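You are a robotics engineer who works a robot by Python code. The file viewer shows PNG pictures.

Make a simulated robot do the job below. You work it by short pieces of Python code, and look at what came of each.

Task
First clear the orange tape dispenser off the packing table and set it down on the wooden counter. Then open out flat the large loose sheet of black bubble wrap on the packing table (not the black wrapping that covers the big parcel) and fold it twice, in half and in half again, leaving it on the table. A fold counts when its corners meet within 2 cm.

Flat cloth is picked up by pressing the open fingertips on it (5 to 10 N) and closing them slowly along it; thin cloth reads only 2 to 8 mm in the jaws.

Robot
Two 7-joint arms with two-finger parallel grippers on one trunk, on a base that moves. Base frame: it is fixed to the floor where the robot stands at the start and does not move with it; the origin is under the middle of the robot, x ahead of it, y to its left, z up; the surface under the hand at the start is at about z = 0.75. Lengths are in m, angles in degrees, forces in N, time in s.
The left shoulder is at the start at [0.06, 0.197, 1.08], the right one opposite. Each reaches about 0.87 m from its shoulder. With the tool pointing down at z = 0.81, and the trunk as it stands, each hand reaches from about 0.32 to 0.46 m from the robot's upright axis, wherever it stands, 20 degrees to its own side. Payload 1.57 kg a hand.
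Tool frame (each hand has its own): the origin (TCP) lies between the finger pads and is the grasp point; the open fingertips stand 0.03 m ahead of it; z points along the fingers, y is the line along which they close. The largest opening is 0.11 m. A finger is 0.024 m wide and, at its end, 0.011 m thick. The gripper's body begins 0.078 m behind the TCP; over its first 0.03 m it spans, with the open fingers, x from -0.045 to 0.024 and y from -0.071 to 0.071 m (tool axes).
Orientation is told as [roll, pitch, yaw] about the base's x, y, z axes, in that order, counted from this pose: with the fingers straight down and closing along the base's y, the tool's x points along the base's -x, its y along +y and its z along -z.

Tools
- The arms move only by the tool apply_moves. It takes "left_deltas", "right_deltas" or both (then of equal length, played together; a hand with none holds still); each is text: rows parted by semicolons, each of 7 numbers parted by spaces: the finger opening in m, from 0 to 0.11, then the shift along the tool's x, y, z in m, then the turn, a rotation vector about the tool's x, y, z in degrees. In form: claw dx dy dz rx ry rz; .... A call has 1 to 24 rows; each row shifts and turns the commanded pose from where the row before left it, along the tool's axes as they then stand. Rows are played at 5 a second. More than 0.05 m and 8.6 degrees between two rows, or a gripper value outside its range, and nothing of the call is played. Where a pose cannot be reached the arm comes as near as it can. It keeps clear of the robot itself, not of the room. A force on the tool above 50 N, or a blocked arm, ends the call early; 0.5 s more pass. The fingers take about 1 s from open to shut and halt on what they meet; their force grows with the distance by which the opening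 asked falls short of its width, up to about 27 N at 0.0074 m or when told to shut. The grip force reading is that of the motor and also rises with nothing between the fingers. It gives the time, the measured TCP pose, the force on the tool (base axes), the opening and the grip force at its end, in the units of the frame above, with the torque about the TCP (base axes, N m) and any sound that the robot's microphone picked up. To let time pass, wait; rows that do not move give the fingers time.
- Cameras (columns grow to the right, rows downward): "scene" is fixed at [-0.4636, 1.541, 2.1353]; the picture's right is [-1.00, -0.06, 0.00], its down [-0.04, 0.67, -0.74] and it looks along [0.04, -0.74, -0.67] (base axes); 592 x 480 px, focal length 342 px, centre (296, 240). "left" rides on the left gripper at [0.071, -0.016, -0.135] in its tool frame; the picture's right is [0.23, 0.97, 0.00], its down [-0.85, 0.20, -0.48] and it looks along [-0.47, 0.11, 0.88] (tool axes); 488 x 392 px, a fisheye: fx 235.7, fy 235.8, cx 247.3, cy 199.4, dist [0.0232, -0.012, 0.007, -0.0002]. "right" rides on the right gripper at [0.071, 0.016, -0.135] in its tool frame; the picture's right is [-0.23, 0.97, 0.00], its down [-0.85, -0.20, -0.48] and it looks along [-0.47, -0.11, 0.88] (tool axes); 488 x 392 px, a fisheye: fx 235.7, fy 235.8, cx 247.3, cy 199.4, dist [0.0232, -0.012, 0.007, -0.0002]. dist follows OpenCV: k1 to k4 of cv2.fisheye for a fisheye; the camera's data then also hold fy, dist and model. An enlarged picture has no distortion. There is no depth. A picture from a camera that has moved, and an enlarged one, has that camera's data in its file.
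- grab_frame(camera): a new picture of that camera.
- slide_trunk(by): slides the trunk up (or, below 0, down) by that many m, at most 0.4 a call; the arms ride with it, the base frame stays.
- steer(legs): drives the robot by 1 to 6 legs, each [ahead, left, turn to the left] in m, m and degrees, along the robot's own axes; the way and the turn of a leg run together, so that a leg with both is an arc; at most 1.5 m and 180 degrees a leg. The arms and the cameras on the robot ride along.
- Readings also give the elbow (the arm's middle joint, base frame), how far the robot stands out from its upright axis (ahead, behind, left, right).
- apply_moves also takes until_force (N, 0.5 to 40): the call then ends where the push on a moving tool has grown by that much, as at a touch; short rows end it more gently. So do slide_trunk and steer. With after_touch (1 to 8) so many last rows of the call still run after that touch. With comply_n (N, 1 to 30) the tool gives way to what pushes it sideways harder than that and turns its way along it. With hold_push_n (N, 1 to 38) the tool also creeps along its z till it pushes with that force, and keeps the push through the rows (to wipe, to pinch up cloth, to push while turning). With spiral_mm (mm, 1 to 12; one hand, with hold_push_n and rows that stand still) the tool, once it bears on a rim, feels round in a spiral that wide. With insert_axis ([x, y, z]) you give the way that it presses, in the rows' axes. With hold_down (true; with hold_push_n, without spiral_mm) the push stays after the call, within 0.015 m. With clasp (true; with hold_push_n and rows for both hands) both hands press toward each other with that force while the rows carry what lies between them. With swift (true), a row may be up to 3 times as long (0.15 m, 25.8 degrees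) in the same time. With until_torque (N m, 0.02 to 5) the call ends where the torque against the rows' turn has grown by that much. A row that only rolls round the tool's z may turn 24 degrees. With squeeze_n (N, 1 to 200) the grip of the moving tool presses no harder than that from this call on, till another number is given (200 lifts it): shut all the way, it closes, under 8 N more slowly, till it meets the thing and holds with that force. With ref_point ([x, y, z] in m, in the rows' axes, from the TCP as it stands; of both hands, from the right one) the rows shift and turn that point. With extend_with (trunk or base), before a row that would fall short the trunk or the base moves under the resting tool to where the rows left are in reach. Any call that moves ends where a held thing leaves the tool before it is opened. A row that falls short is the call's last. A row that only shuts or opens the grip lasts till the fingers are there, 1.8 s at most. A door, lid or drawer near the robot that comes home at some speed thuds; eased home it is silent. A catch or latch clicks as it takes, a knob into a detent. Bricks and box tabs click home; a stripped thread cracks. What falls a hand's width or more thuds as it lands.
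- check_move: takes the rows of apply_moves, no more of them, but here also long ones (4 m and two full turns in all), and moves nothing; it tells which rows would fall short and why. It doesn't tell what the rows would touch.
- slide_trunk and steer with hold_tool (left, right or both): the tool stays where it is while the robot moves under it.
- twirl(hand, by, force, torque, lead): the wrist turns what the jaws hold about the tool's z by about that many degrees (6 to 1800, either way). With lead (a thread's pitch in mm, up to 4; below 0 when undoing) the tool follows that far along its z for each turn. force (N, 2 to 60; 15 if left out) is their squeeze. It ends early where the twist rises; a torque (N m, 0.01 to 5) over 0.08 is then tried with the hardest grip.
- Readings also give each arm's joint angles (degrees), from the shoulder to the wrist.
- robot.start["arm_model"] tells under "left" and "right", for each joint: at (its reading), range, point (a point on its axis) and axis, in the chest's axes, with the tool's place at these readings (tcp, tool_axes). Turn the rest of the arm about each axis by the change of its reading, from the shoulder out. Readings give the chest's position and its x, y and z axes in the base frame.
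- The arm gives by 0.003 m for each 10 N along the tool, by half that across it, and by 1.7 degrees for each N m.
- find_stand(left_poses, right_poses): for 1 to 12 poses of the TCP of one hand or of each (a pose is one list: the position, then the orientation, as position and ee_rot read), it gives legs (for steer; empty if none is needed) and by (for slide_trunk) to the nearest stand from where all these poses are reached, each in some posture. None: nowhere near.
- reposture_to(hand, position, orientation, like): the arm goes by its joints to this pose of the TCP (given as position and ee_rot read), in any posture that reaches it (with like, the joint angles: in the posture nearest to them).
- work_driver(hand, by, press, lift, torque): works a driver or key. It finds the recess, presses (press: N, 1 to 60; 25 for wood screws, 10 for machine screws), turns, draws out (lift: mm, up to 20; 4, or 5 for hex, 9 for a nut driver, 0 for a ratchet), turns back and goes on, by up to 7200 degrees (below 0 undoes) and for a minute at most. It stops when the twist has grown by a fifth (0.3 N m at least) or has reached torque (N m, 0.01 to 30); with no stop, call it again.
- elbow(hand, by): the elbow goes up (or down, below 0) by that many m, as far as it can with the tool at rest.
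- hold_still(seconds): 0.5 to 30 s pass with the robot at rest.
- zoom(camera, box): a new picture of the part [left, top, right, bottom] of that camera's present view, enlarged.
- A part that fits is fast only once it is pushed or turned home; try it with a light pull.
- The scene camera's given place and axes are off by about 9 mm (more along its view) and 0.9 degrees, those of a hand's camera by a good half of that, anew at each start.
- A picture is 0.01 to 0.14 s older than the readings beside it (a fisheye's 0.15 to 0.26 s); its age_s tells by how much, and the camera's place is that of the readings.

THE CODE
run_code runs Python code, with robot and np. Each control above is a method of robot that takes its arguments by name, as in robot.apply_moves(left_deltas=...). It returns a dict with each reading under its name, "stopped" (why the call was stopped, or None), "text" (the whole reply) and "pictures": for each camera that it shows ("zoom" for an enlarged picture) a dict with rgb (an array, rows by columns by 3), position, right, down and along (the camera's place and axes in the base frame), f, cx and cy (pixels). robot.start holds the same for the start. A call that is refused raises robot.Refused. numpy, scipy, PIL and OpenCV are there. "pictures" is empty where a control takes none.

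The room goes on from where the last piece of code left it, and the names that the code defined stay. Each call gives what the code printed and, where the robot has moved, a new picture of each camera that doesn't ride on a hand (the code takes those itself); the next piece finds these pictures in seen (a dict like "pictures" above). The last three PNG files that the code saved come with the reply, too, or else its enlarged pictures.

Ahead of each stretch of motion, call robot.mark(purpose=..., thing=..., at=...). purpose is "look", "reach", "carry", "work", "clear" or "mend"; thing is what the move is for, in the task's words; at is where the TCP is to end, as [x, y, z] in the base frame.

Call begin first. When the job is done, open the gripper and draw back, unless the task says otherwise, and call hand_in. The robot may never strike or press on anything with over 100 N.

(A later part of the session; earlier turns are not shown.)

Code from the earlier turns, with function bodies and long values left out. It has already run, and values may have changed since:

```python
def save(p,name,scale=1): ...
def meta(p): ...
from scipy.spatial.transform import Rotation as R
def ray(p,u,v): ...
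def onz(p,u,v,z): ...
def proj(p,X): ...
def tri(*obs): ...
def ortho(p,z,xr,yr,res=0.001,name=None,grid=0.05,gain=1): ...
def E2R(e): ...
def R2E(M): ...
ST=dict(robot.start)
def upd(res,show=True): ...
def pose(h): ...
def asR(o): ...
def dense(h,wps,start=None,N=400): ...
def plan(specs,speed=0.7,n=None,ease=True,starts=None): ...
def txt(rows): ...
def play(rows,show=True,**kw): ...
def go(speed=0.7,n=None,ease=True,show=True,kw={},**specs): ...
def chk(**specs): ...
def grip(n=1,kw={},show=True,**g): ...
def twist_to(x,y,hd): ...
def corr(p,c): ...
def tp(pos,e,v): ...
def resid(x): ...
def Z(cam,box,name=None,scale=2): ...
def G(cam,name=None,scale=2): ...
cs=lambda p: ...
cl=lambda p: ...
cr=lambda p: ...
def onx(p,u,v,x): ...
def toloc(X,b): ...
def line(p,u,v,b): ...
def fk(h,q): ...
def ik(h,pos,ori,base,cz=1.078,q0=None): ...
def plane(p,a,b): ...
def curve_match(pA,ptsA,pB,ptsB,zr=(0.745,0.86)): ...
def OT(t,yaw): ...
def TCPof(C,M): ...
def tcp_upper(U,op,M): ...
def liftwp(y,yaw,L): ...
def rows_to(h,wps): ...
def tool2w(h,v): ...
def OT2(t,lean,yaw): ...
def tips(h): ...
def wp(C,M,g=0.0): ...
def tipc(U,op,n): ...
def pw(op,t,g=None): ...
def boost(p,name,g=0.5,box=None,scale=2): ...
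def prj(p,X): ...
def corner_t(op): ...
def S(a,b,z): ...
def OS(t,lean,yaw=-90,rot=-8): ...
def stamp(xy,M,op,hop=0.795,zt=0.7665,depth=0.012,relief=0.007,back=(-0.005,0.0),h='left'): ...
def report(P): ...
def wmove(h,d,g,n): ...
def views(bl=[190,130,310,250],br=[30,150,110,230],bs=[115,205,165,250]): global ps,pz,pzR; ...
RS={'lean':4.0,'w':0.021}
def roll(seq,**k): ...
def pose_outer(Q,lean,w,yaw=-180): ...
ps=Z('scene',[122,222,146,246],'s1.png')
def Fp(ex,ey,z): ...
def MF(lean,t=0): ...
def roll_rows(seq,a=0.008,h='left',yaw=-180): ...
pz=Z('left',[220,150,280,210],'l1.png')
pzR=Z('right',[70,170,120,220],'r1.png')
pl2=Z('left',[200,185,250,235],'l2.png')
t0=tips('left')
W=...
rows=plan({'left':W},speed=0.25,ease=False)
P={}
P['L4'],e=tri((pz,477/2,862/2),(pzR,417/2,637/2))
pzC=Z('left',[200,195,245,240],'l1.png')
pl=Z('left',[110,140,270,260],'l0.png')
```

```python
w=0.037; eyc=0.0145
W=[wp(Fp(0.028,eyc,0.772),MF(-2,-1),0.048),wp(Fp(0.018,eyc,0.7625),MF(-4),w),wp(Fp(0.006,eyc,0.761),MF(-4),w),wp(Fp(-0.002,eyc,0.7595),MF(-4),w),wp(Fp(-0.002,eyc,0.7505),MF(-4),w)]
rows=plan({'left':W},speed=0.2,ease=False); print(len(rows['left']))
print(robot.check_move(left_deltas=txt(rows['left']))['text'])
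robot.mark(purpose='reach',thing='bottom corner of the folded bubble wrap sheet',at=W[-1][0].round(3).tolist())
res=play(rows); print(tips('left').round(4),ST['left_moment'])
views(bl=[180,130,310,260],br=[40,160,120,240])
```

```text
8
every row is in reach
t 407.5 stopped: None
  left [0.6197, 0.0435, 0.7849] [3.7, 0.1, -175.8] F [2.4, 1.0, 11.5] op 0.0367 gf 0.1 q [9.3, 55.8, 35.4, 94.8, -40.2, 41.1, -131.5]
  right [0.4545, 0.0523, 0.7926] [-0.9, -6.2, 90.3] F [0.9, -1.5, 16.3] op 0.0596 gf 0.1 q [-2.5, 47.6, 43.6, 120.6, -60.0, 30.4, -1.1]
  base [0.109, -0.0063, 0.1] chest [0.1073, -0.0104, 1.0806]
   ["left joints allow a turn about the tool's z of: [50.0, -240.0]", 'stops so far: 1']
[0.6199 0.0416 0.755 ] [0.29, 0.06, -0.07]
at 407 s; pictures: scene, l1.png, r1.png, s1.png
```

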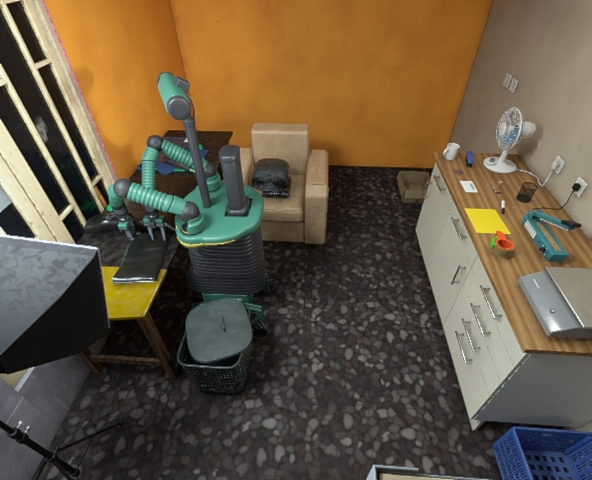

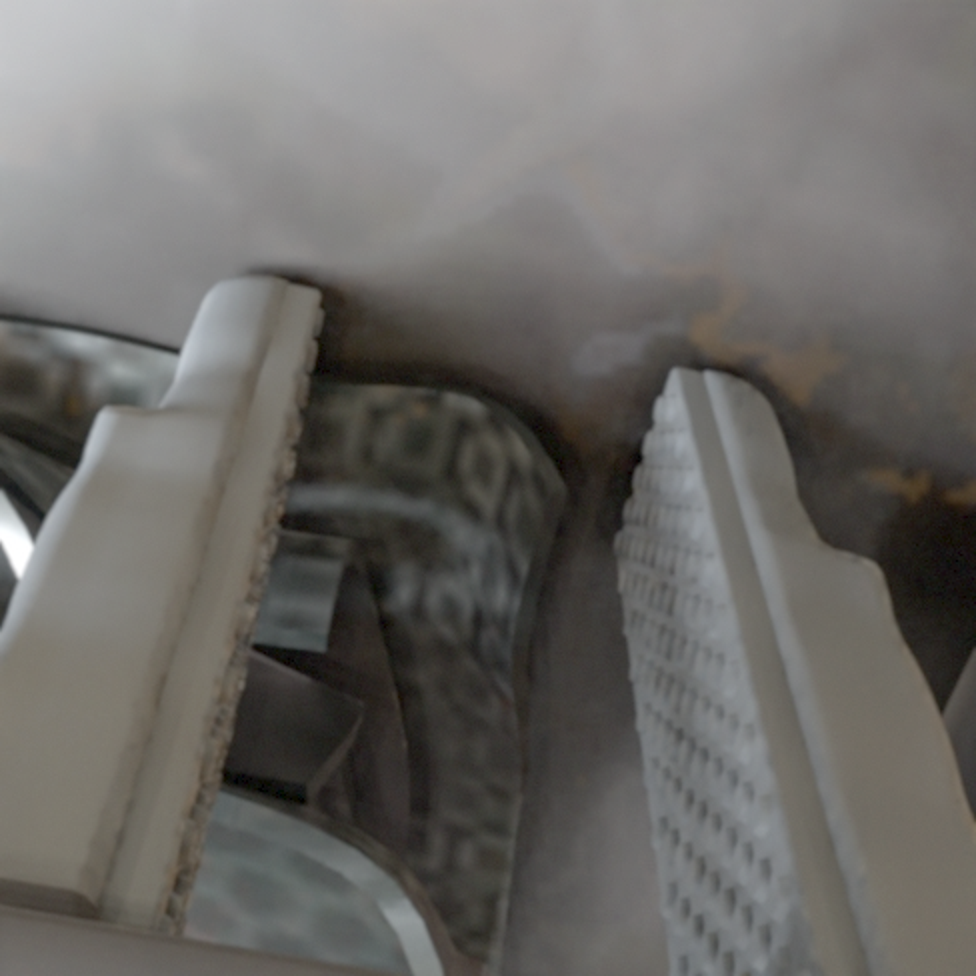

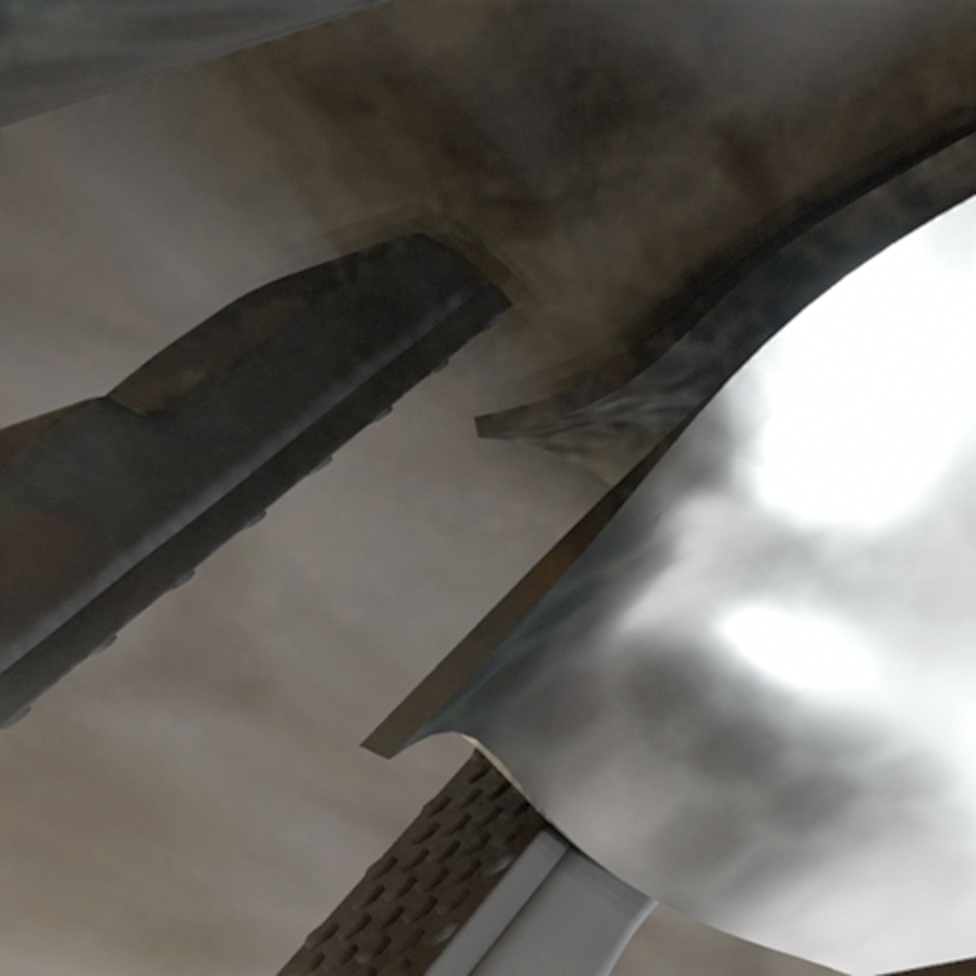

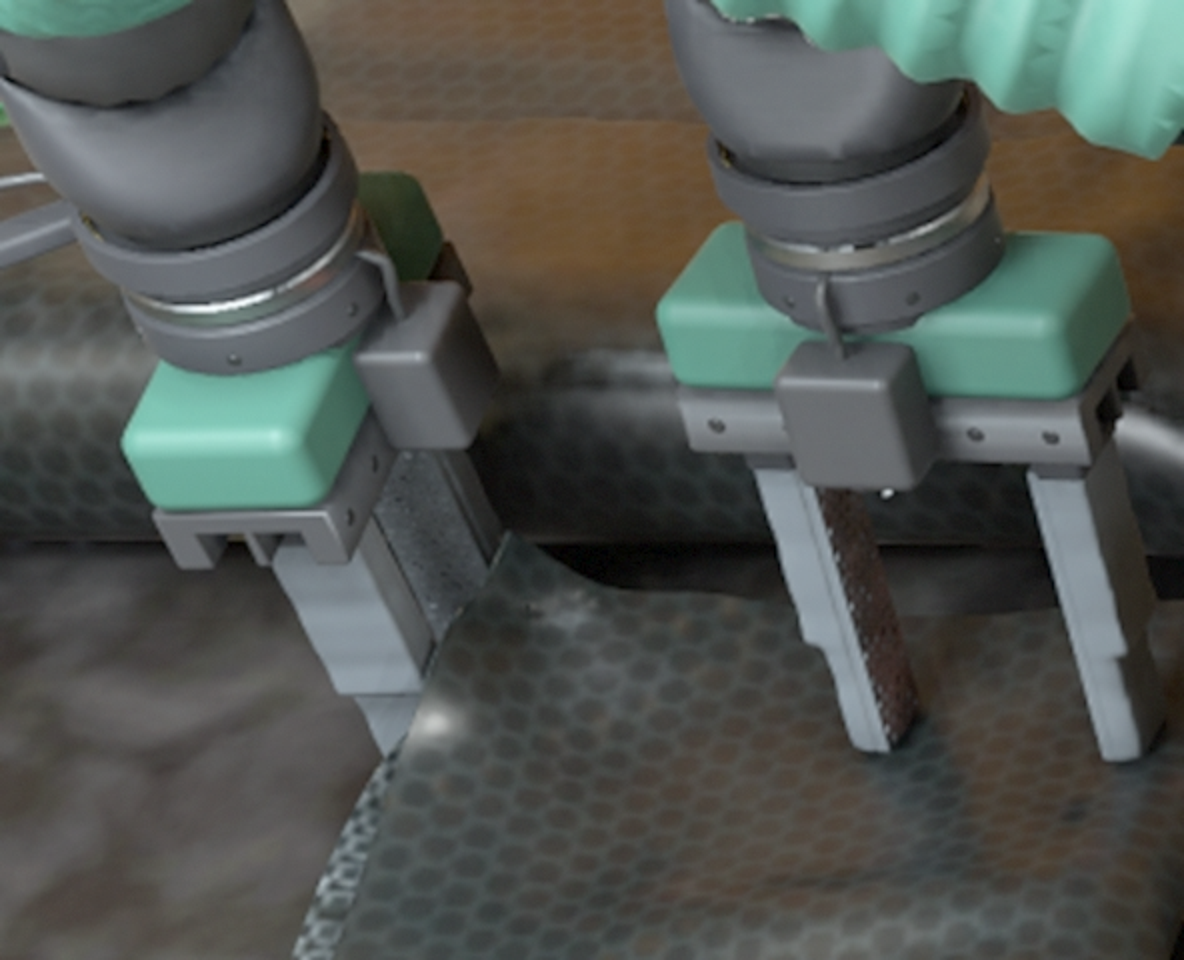

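```python
RS['lean'],RS['w']=-4,0.037
robot.mark(purpose='work',thing='bottom corner of the folded bubble wrap sheet',at=[0.619,0.062,0.786])
roll([(-6,0.032),(-9.5,0.028),(-13.5,0.024),(-16,0.020),(-16.5,0.016),(-15,0.012),(-11.5,0.008),(-11.5,0.008)])
views(bl=[205,145,295,235],br=[40,160,120,240])
```

```text
t 409.9 stopped: None
  left [0.6199, 0.0615, 0.7847] [11.3, -0.1, -175.7] F [-0.1, 0.7, 11.0] op 0.0081 gf 5.0 q [19.3, 56.8, 40.0, 98.3, -37.9, 36.6, -139.2]
  right [0.4546, 0.0523, 0.7925] [-0.9, -6.2, 90.3] F [0.5, -1.1, 16.4] op 0.0596 gf 0.1 q [-2.5, 47.6, 43.6, 120.5, -59.9, 30.4, -1.2]
  base [0.1089, -0.0063, 0.1] chest [0.1071, -0.0105, 1.0803]
   ["left joints allow a turn about the tool's z of: [50.0, -300.0]", 'stops so far: 1']
[0.6203 0.0556 0.7553] [0.05, 0.14, -0.01]
at 410 s; pictures: scene, l1.png, r1.png, s1.png
```

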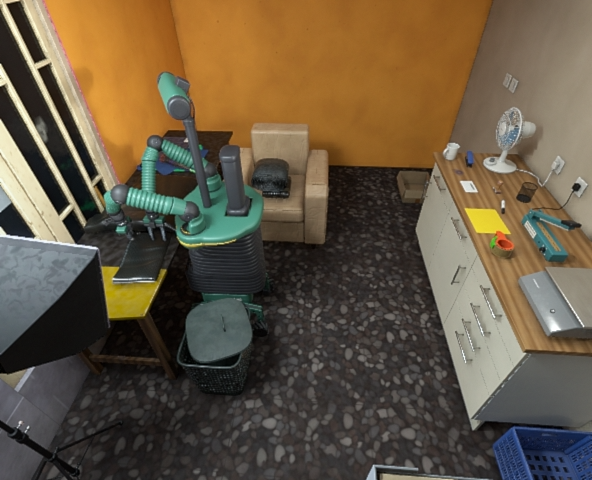

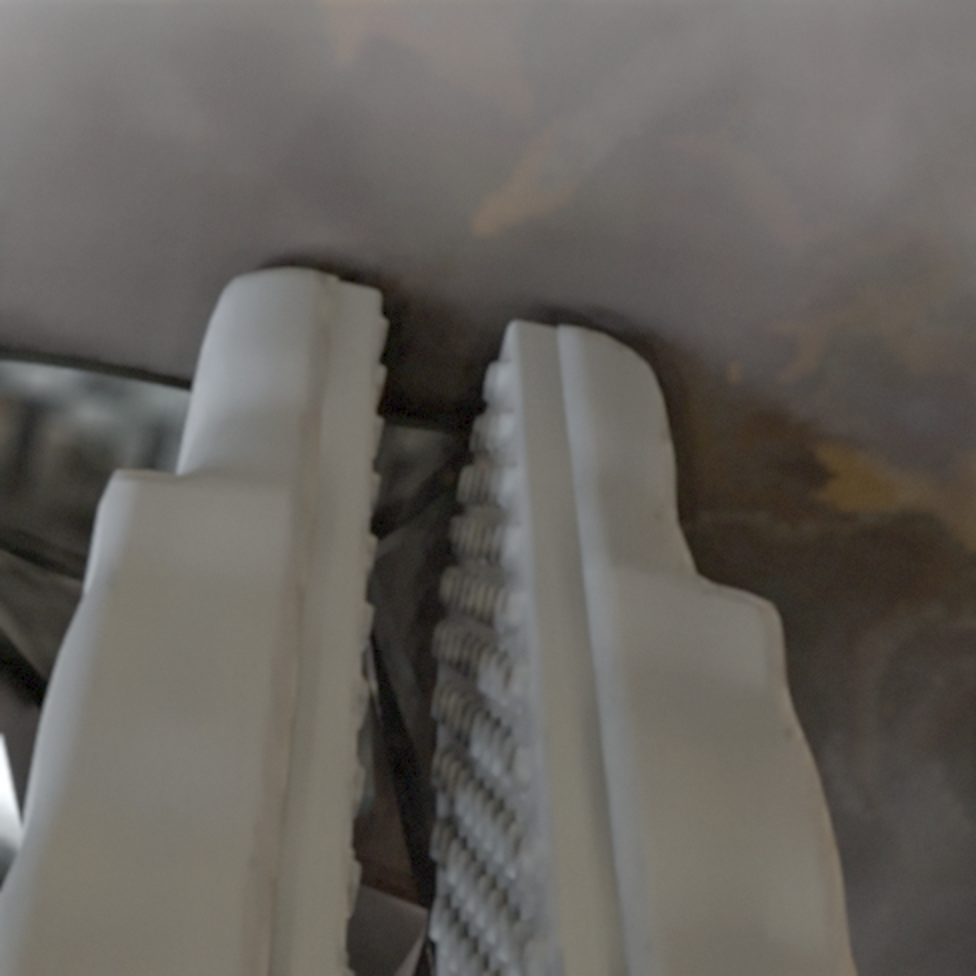

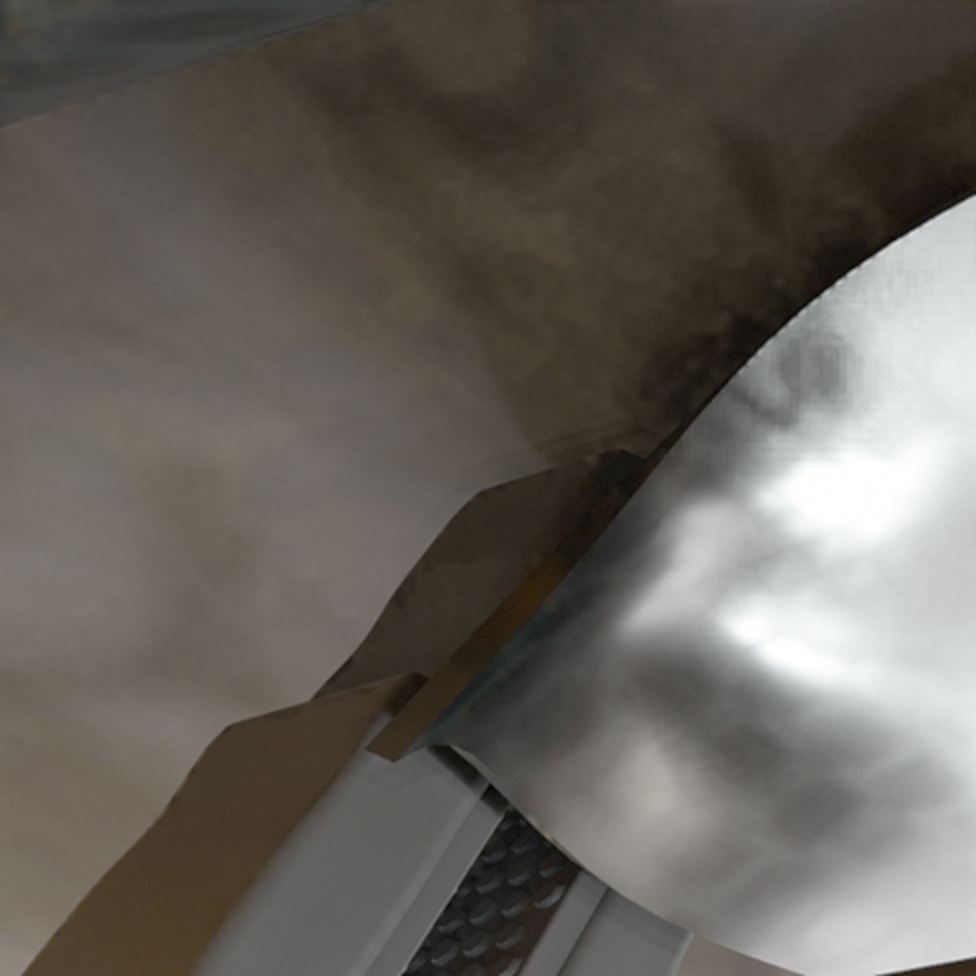

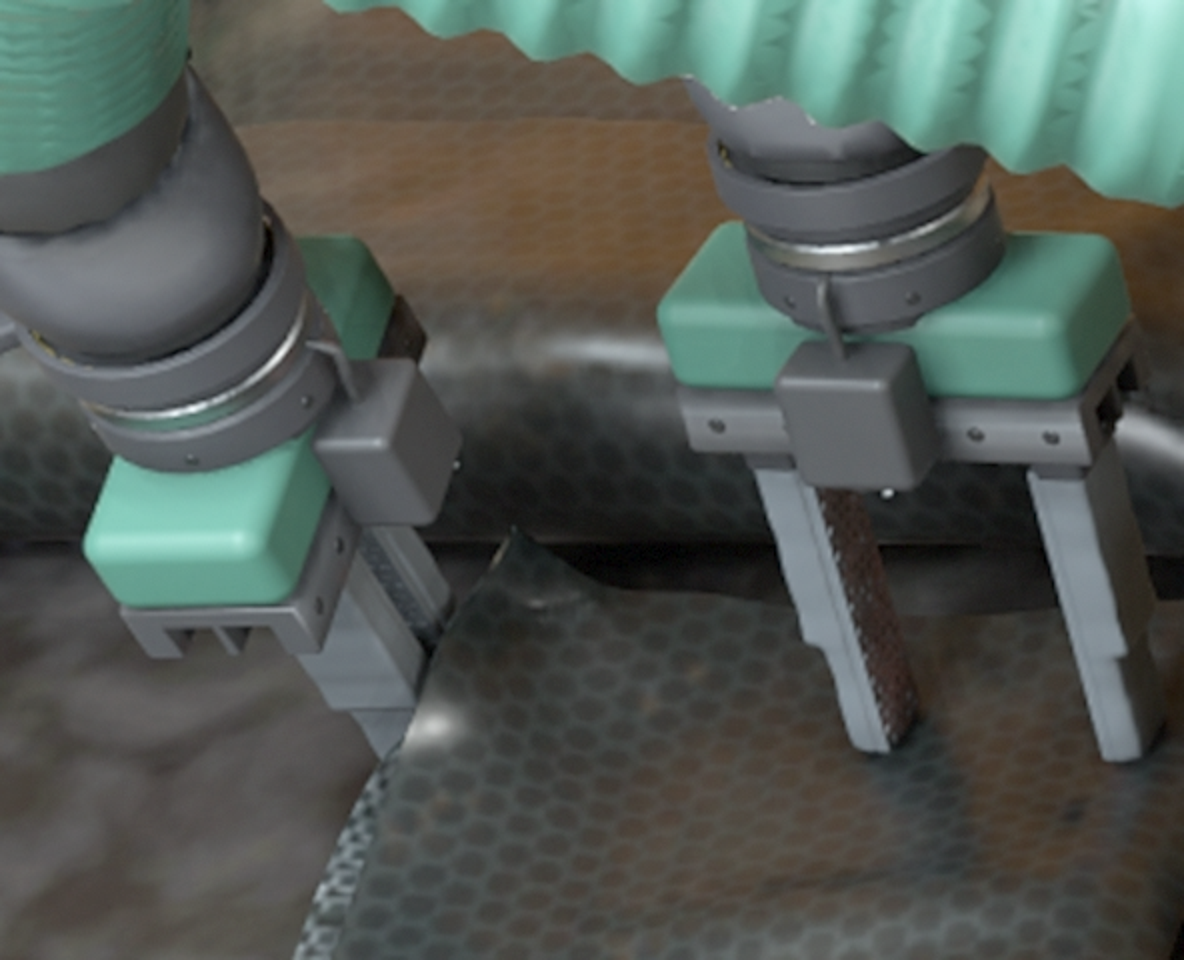

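```python
t0=tips('left')
W=[wp(t0+[0.0,-0.002,0.010],MF(-13),0.013),wp(t0+[0.002,-0.011,0.013],MF(-9),0.034),wp(t0+[0.016,-0.013,0.015],MF(-4),0.046),wp([0.648,0.043,0.779],MF(-1,-2),0.058),wp([0.658,0.043,0.795],OT2(-5,0,-179),0.07)]
rows=plan({'left':W},speed=0.35,ease=False); print(len(rows['left']))
print(robot.check_move(left_deltas=txt(rows['left']))['text'])
robot.mark(purpose='clear',thing='bottom corner of the folded bubble wrap sheet',at=W[-1][0].round(3).tolist())
res=play(rows); print(tips('left').round(4))
views(bl=[205,175,275,245],br=[40,160,110,230])
```

```text
7
every row is in reach
t 411.7 stopped: None
  left [0.6598, 0.0448, 0.8209] [0.1, -4.9, -179.2] F [0.1, -0.5, -0.1] op 0.0703 gf 0.0 q [7.1, 60.5, 38.5, 76.3, -36.6, 60.6, -142.0]
  right [0.4548, 0.0523, 0.7924] [-0.8, -6.1, 90.5] F [-1.0, -1.5, 16.5] op 0.0596 gf 0.0 q [-2.5, 47.5, 43.7, 120.6, -59.9, 30.4, -1.1]
  base [0.1089, -0.0063, 0.1] chest [0.109, -0.0097, 1.0808]
   ["left joints allow a turn about the tool's z of: [40.0, -280.0]", 'stops so far: 1']
[0.6572 0.0447 0.791 ]
at 412 s; pictures: scene, l1.png, r1.png, s1.png
```

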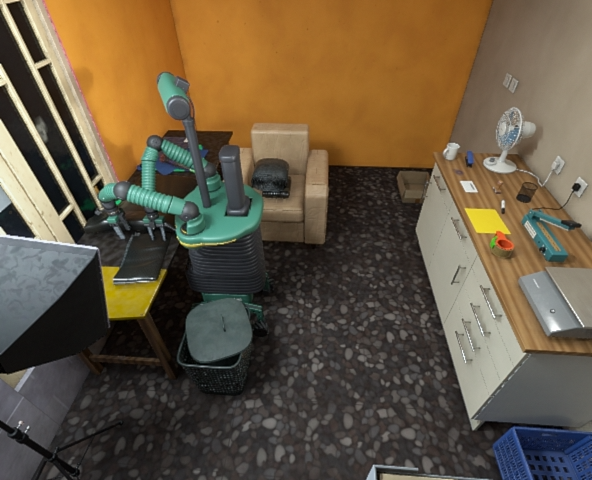

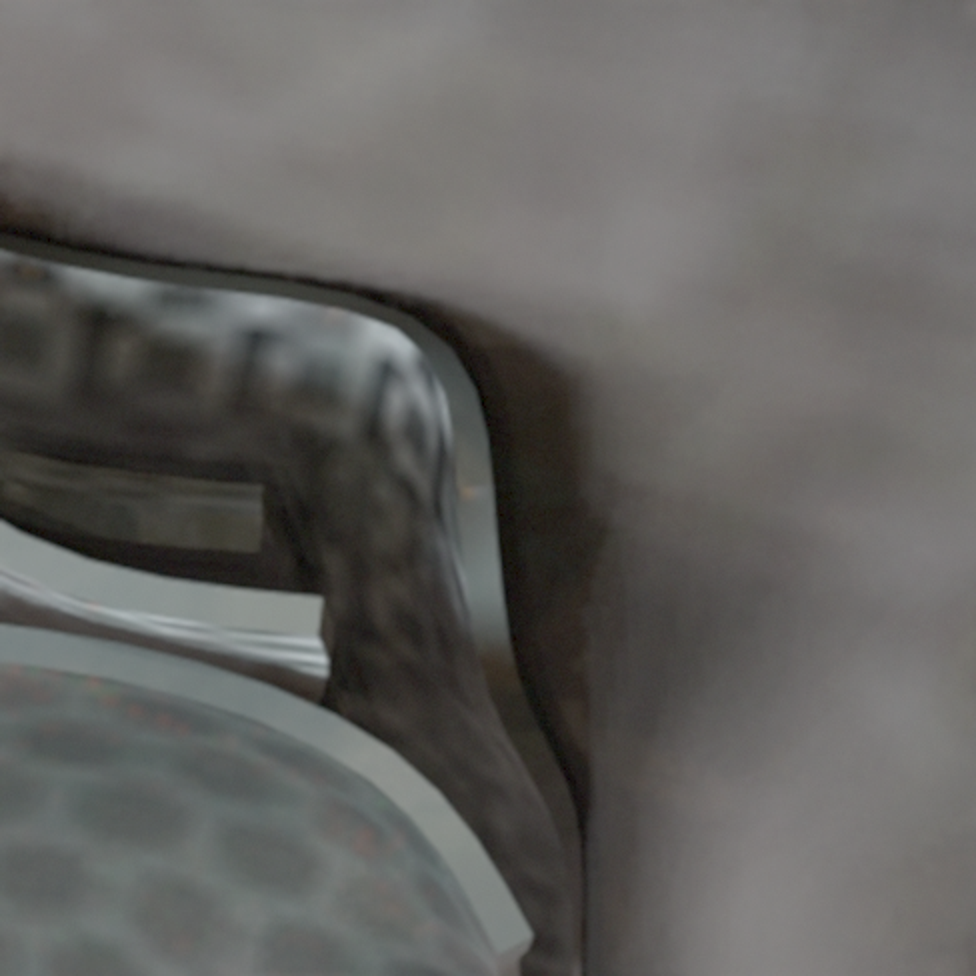

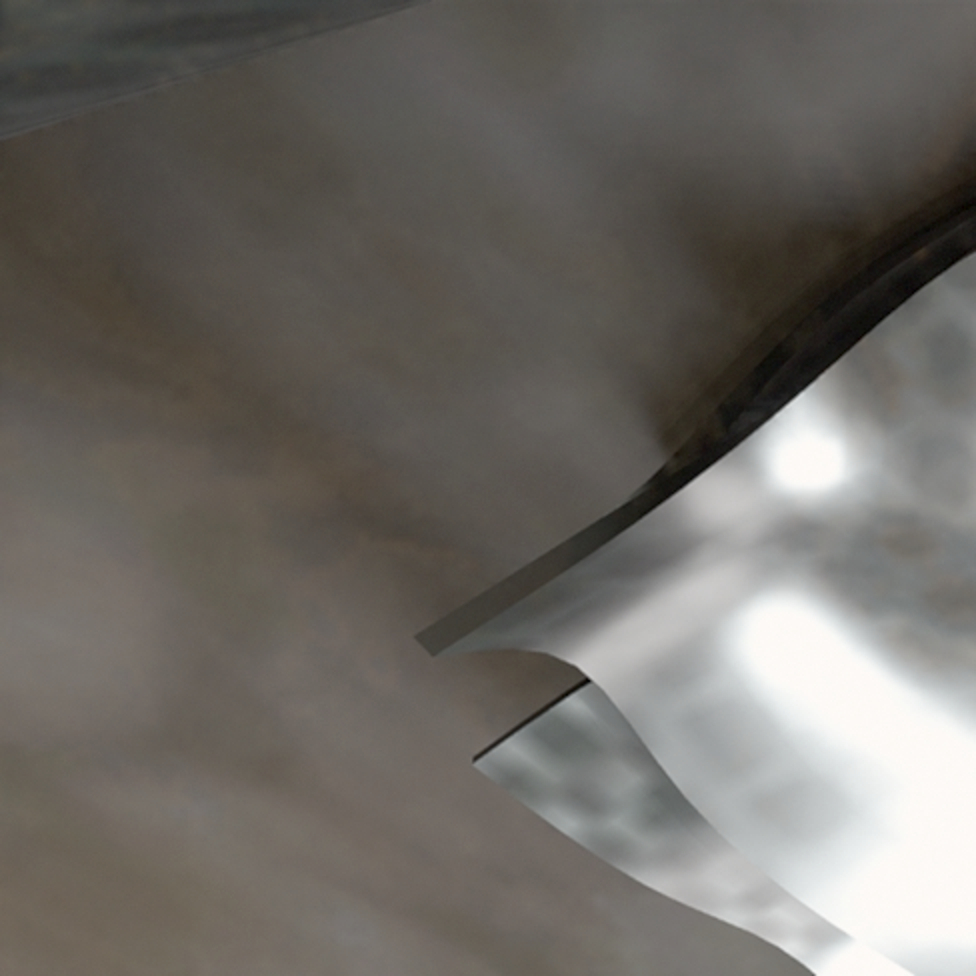

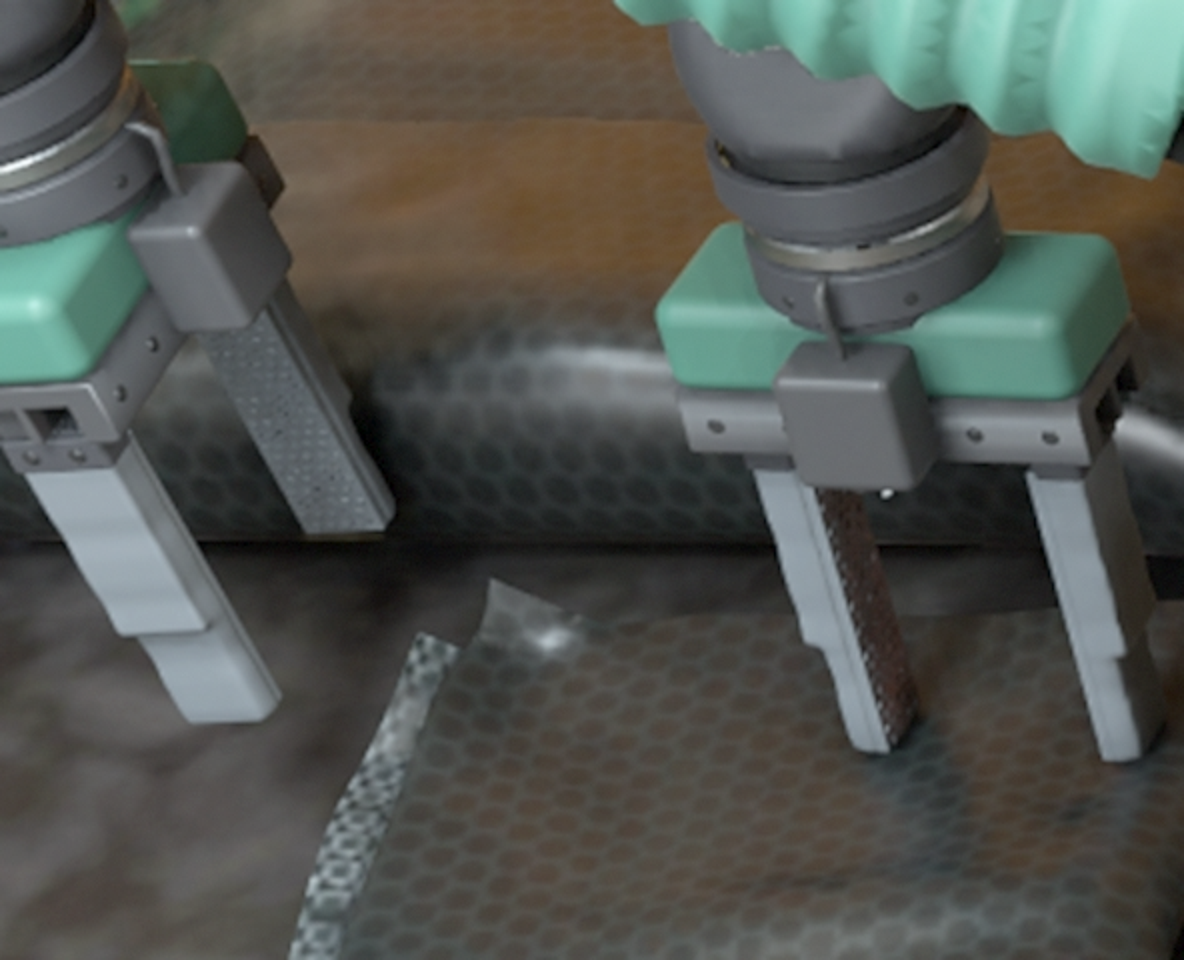

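```python
P={}
P['L3'],e=tri((pz,322/2,616/2),(pzR,473/2,760/2)); print(e)
P['L4'],e=tri((pz,516/2,950/2),(pzR,424/2,646/2)); print(e)
print('L2',[onz(pz,261/2,532/2,z).round(4).tolist() for z in (0.76,0.765,0.77,0.775,0.78)])
print('L1',[onz(pz,474/2,492/2,z).round(4).tolist() for z in (0.76,0.765,0.77)])
print('L3 scene',tri((pz,322/2,616/2),(ps,420/2,633/2)))
report(P)
pzD=Z('left',[205,192,250,237],'l1.png'); boost(pzD,'l1.png',0.4)
pS=Z('scene',[90,195,200,305],'s0.png'); boost(pS,'s0.png',0.7)
# parcel outline near the corner
pl=G('left','l0.png'); boost(pl,'l0.png',0.6)
```

```text
[0.0018, 0.0018]
[0.0017, 0.0017]
L2 [[0.6063, 0.0523, 0.76], [0.6101, 0.0525, 0.765], [0.6138, 0.0527, 0.77], [0.6176, 0.0529, 0.775], [0.6214, 0.0532, 0.78]]
L1 [[0.6135, 0.0381, 0.76], [0.6171, 0.0387, 0.765], [0.6207, 0.0394, 0.77]]
L3 scene (array([0.6208, 0.0484, 0.7867]), [0.0001, 0.0001])
{'L3': [0.6194, 0.0501, 0.7857], 'L4': [0.6021, 0.0331, 0.7938]}
L3 L4 [ 1.7  1.7 -0.8] plane 2.43  3D 2.56
at 412 s; pictures: l1.png, s0.png, l0.png
```

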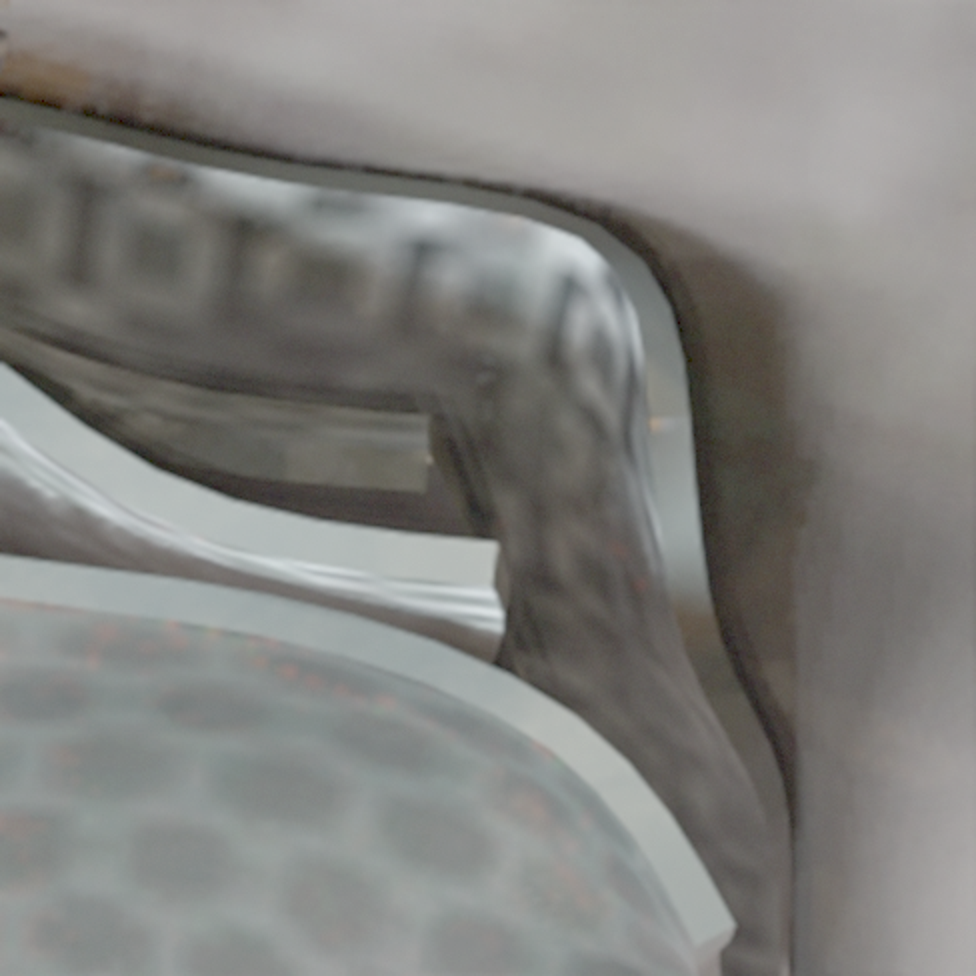

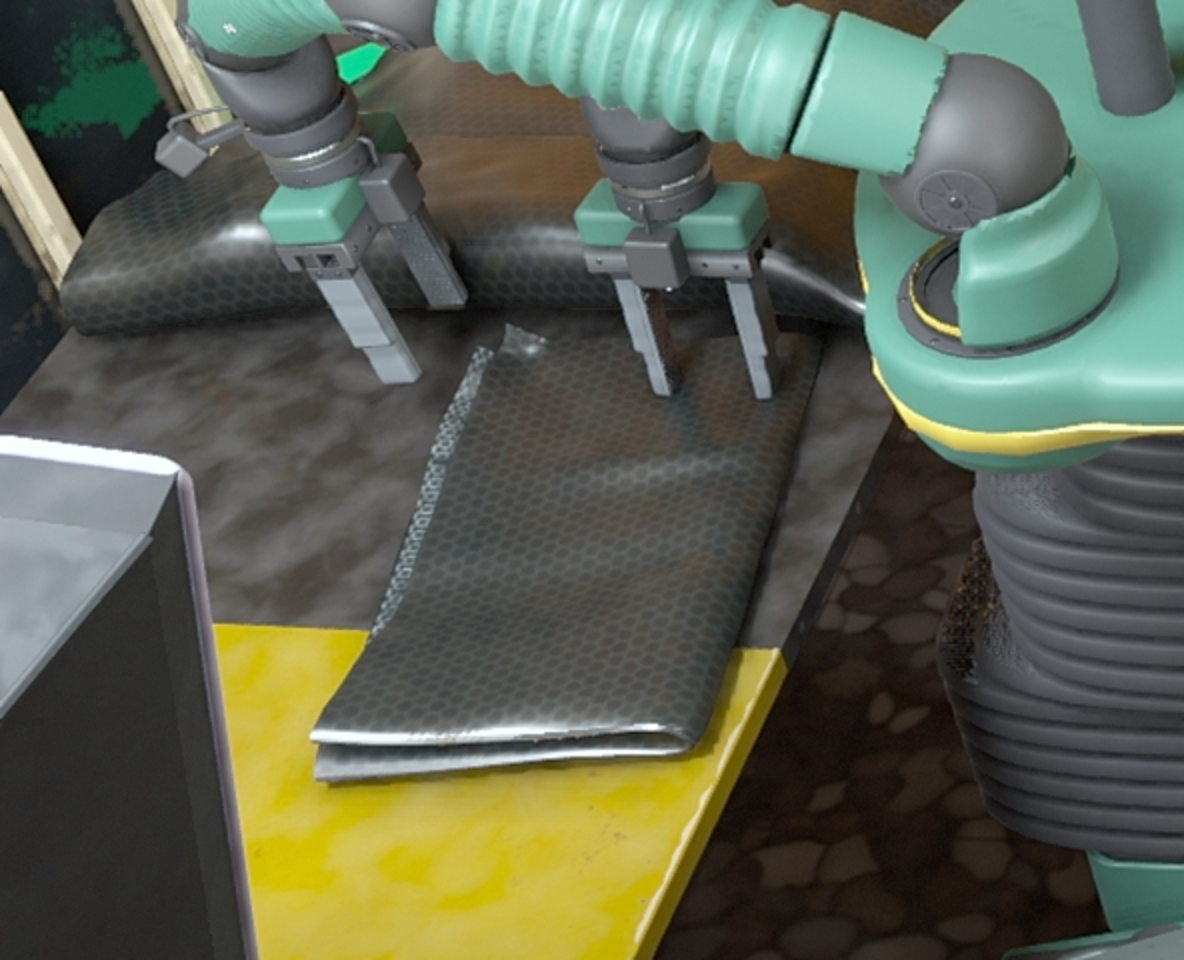

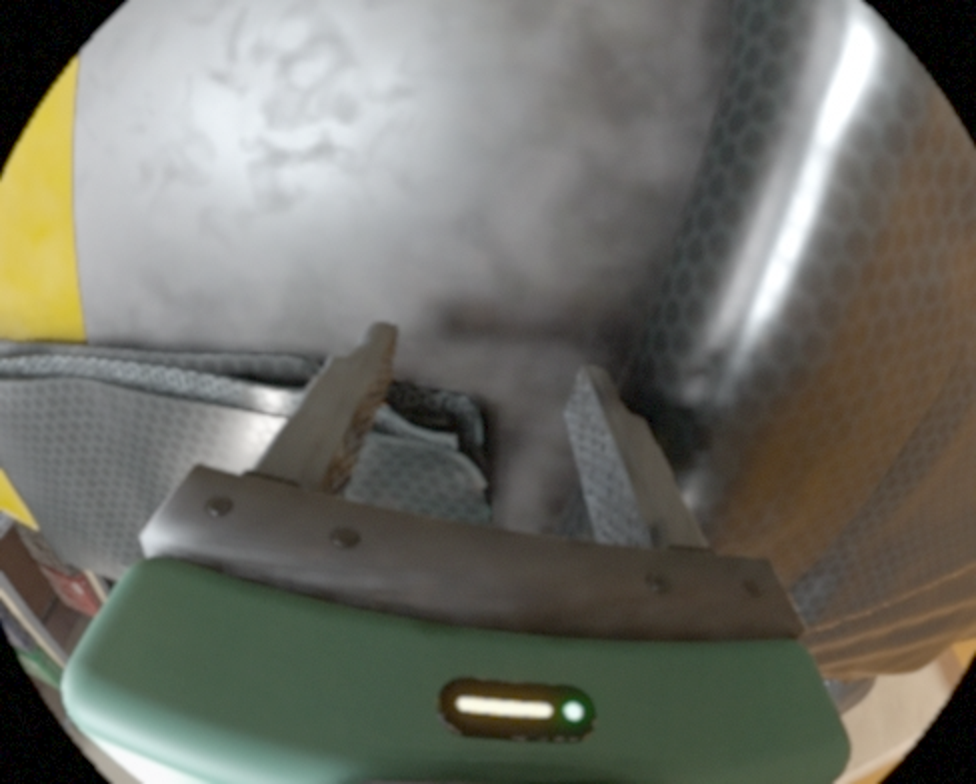

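```python
pA=Z('left',[170,180,270,260],'l1.png'); boost(pA,'l1.png',0.45)
pB=Z('right',[50,140,170,270],'r1.png'); boost(pB,'r1.png',0.8)
pC=Z('scene',[128,220,152,244],'s1.png'); boost(pC,'s1.png',0.5)
```

```text
at 412 s; pictures: l1.png, r1.png, s1.png
```

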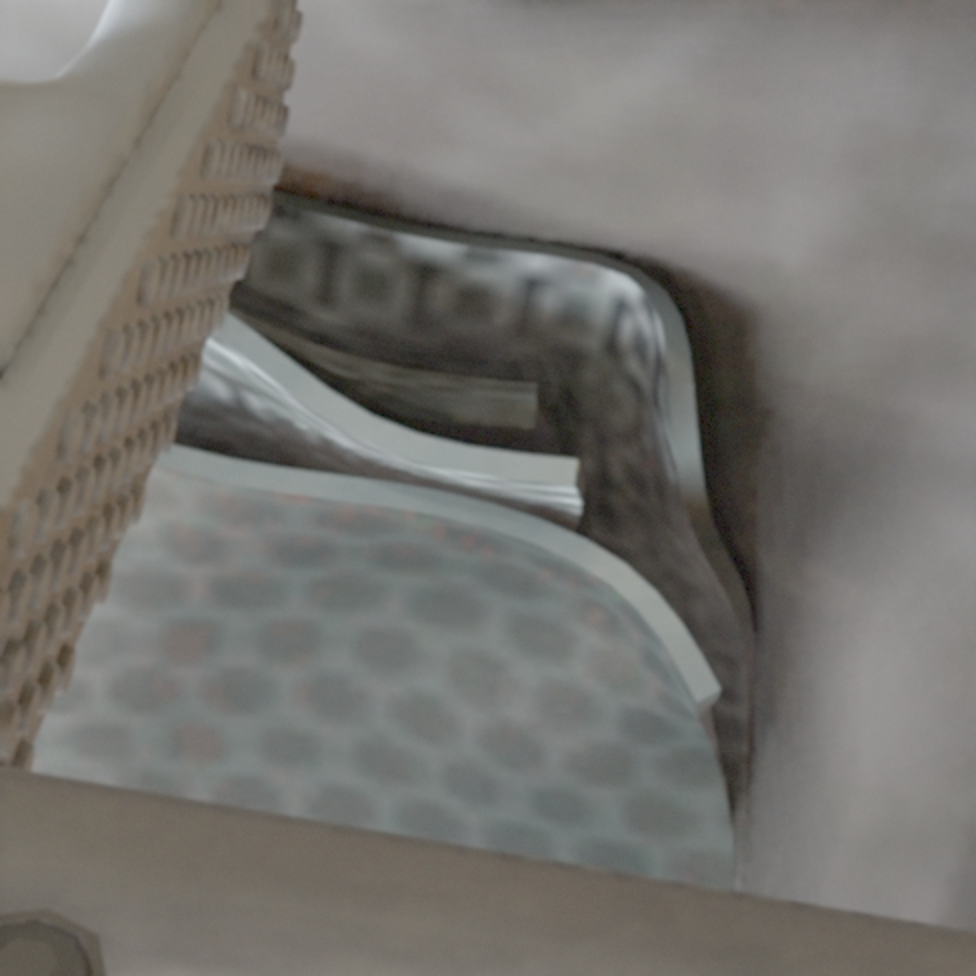

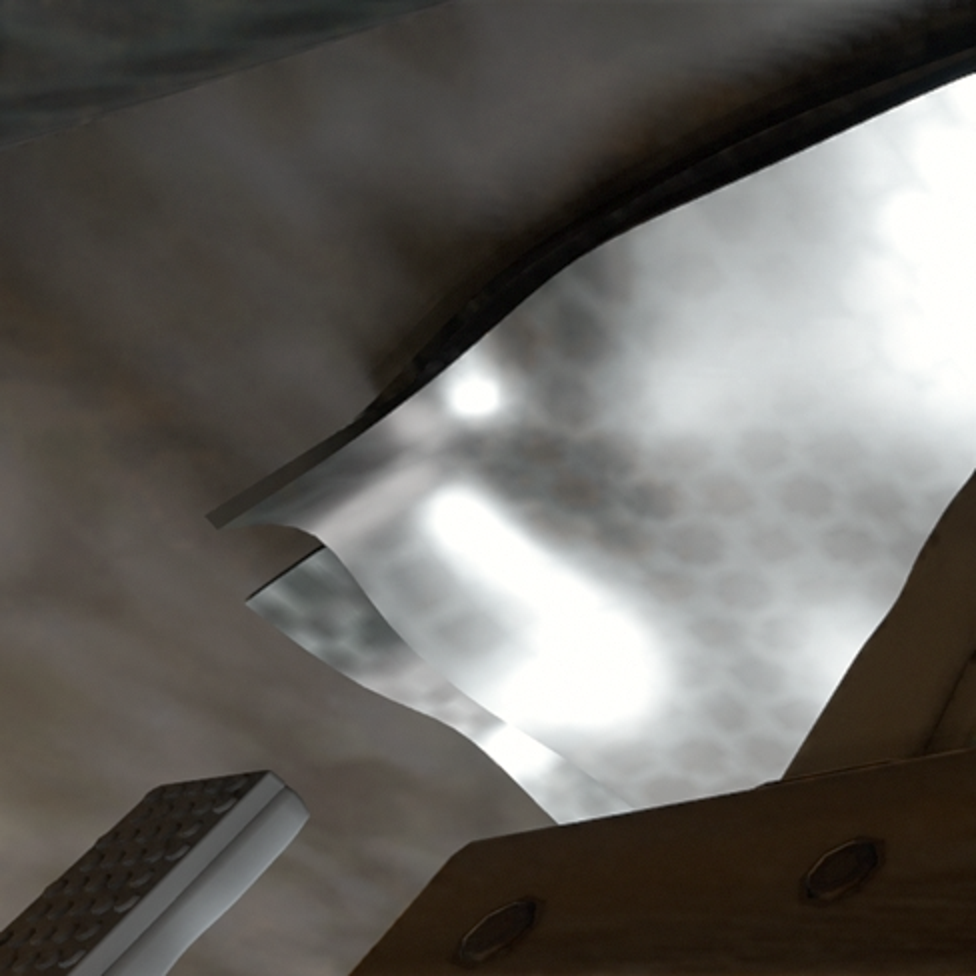

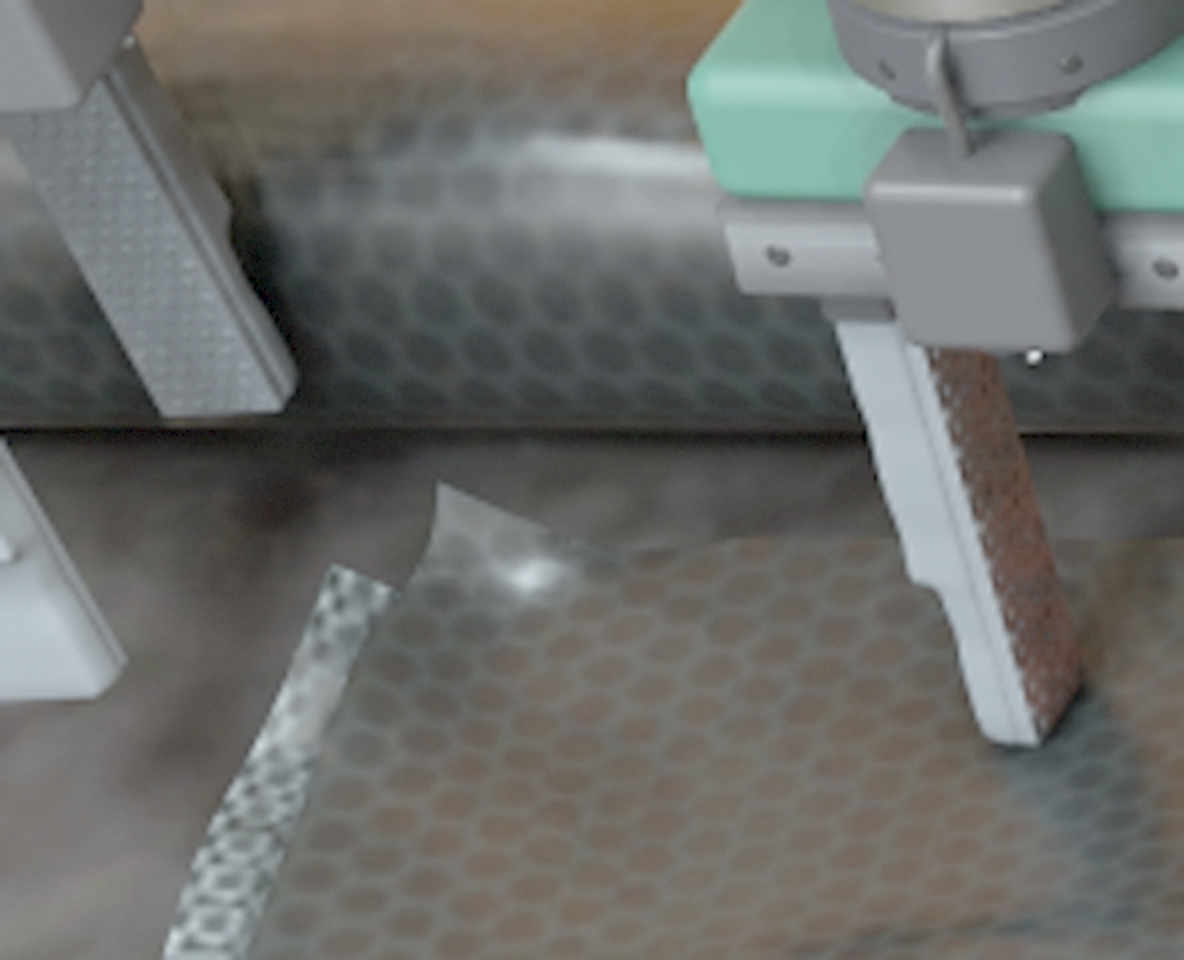

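```python
def curve3(p,pts,q,poly,off=np.zeros(3)):
    poly=np.array(poly,float); t=np.r_[0,np.cumsum(np.linalg.norm(np.diff(poly,axis=0),axis=1))]
    tt=np.linspace(0,t[-1],600); Pq=np.c_[np.interp(tt,t,poly[:,0]),np.interp(tt,t,poly[:,1])]
    for u,v in pts:
        best=None
        for z in np.arange(0.75,0.81,0.00025):
            X=onz(p,u/2,v/2,z); d=X+off-np.array(q['position']); zz=d@np.array(q['along'])
            uv=2*np.array([q['cx']+q['f']*(d@np.array(q['right']))/zz,q['cy']+q['f']*(d@np.array(q['down']))/zz])
            e=np.linalg.norm(Pq-uv,axis=1).min()
            if best is None or e<best[0]: best=(e,X)
        print((u,v),(best[1]+off/2).round(4),round(best[0],1))
print('L4 far edge')
curve3(pA,[(700,705),(665,645),(625,597),(575,560),(510,533),(430,512),(330,497),(230,485),(170,470)],pB,[(218,528),(255,522),(300,528),(325,545),(355,585),(385,622),(440,675),(520,735),(635,810)],np.array([0,0.0036,0]))
print('L3 far edge')
curve3(pA,[(577,485),(480,478),(400,460),(320,412),(260,370),(220,345)],pB,[(245,601),(300,645),(365,687),(440,720),(490,755),(560,825)],np.array([0,0.0036,0]))
print('L4 right edge (right cam vs scene)')
curve3(pB,[(218,528),(300,470),(380,420),(470,350),(580,258),(700,200),(850,130),(975,72)],pC,[(440,482),(500,510),(560,535),(620,550),(680,547),(760,538),(900,536),(1180,537)],np.array([0,-0.004,0]))
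```

```text
L4 far edge
(700, 705) [0.6018 0.034  0.7937] 0.4
(665, 645) [0.603  0.038  0.7877] 0.4
(625, 597) [0.6046 0.0425 0.7837] 1.3
(575, 560) [0.6063 0.048  0.7817] 0.2
(510, 533) [0.6077 0.0548 0.7812] 1.1
(430, 512) [0.6083 0.0628 0.7812] 0.9
(330, 497) [0.6078 0.0724 0.7812] 1.1
(230, 485) [0.6064 0.082  0.7807] 0.5
(170, 470) [0.6062 0.088  0.78  ] 0.4
L3 far edge
(577, 485) [0.6189 0.05   0.786 ] 1.0
(480, 478) [0.6175 0.0589 0.786 ] 0.7
(400, 460) [0.6169 0.0665 0.785 ] 0.3
(320, 412) [0.6183 0.0747 0.782 ] 0.7
(260, 370) [0.6194 0.081  0.779 ] 0.2
(220, 345) [0.6201 0.0852 0.7772] 0.7
L4 right edge (right cam vs scene)
(218, 528) [0.6029 0.0342 0.793 ] 0.8
(300, 470) [0.5955 0.0323 0.7852] 0.7
(380, 420) [0.5873 0.0308 0.7785] 0.4
(470, 350) [0.5748 0.0265 0.772 ] 0.6
(580, 258) [0.5547 0.0187 0.7687] 0.6
(700, 200) [0.5362 0.0155 0.7667] 0.6
(850, 130) [0.5139 0.012  0.7645] 0.7
(975, 72) [0.496  0.0091 0.7627] 0.7
at 412 s; pictures: none, as the robot has not moved
```

```python
rot=7.0; RZ=R.from_euler('z',rot,degrees=True).as_matrix()
T1=np.array([0.586,0.039,0.0])   # hinge row of the top layer's margin
w=0.040; eyc=0.017-w/2
W=[wp(Fp(0.045,eyc,0.800),MF(1,-2),0.052),wp(Fp(0.008,eyc,0.798),MF(2),w),wp(Fp(0,eyc,0.782),MF(2),w),wp(Fp(0,eyc,0.766),MF(2),w),wp(Fp(0,eyc,0.759),MF(2),w)]
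rows=plan({'left':W},speed=0.3,ease=True); print(len(rows['left']))
print(robot.check_move(left_deltas=txt(rows['left']))['text'])
robot.mark(purpose='reach',thing='top corner of the folded bubble wrap sheet',at=W[-1][0].round(3).tolist())
res=play(rows); print(tips('left').round(4),ST['left_moment'])
views(bl=[180,100,310,230],br=[40,150,130,240])
```

```text
10
every row is in reach
t 414.1 stopped: None
  left [0.5858, 0.0325, 0.7922] [-2.7, 0.3, -172.9] F [0.1, 0.9, 7.2] op 0.0407 gf 0.7 q [2.7, 51.4, 32.3, 99.9, -42.1, 42.8, -120.1]
  right [0.4547, 0.0523, 0.7925] [-0.9, -6.2, 90.4] F [0.4, -1.5, 18.0] op 0.0596 gf 0.0 q [-2.5, 47.6, 43.6, 120.6, -60.0, 30.4, -1.1]
  base [0.1089, -0.0063, 0.1] chest [0.1082, -0.0096, 1.0812]
   ["left joints allow a turn about the tool's z of: [60.0, -180.0]", 'stops so far: 1']
[0.5858 0.0339 0.7622] [0.19, 0.03, 0.0]
at 414 s; pictures: scene, l1.png, r1.png, s1.png
```

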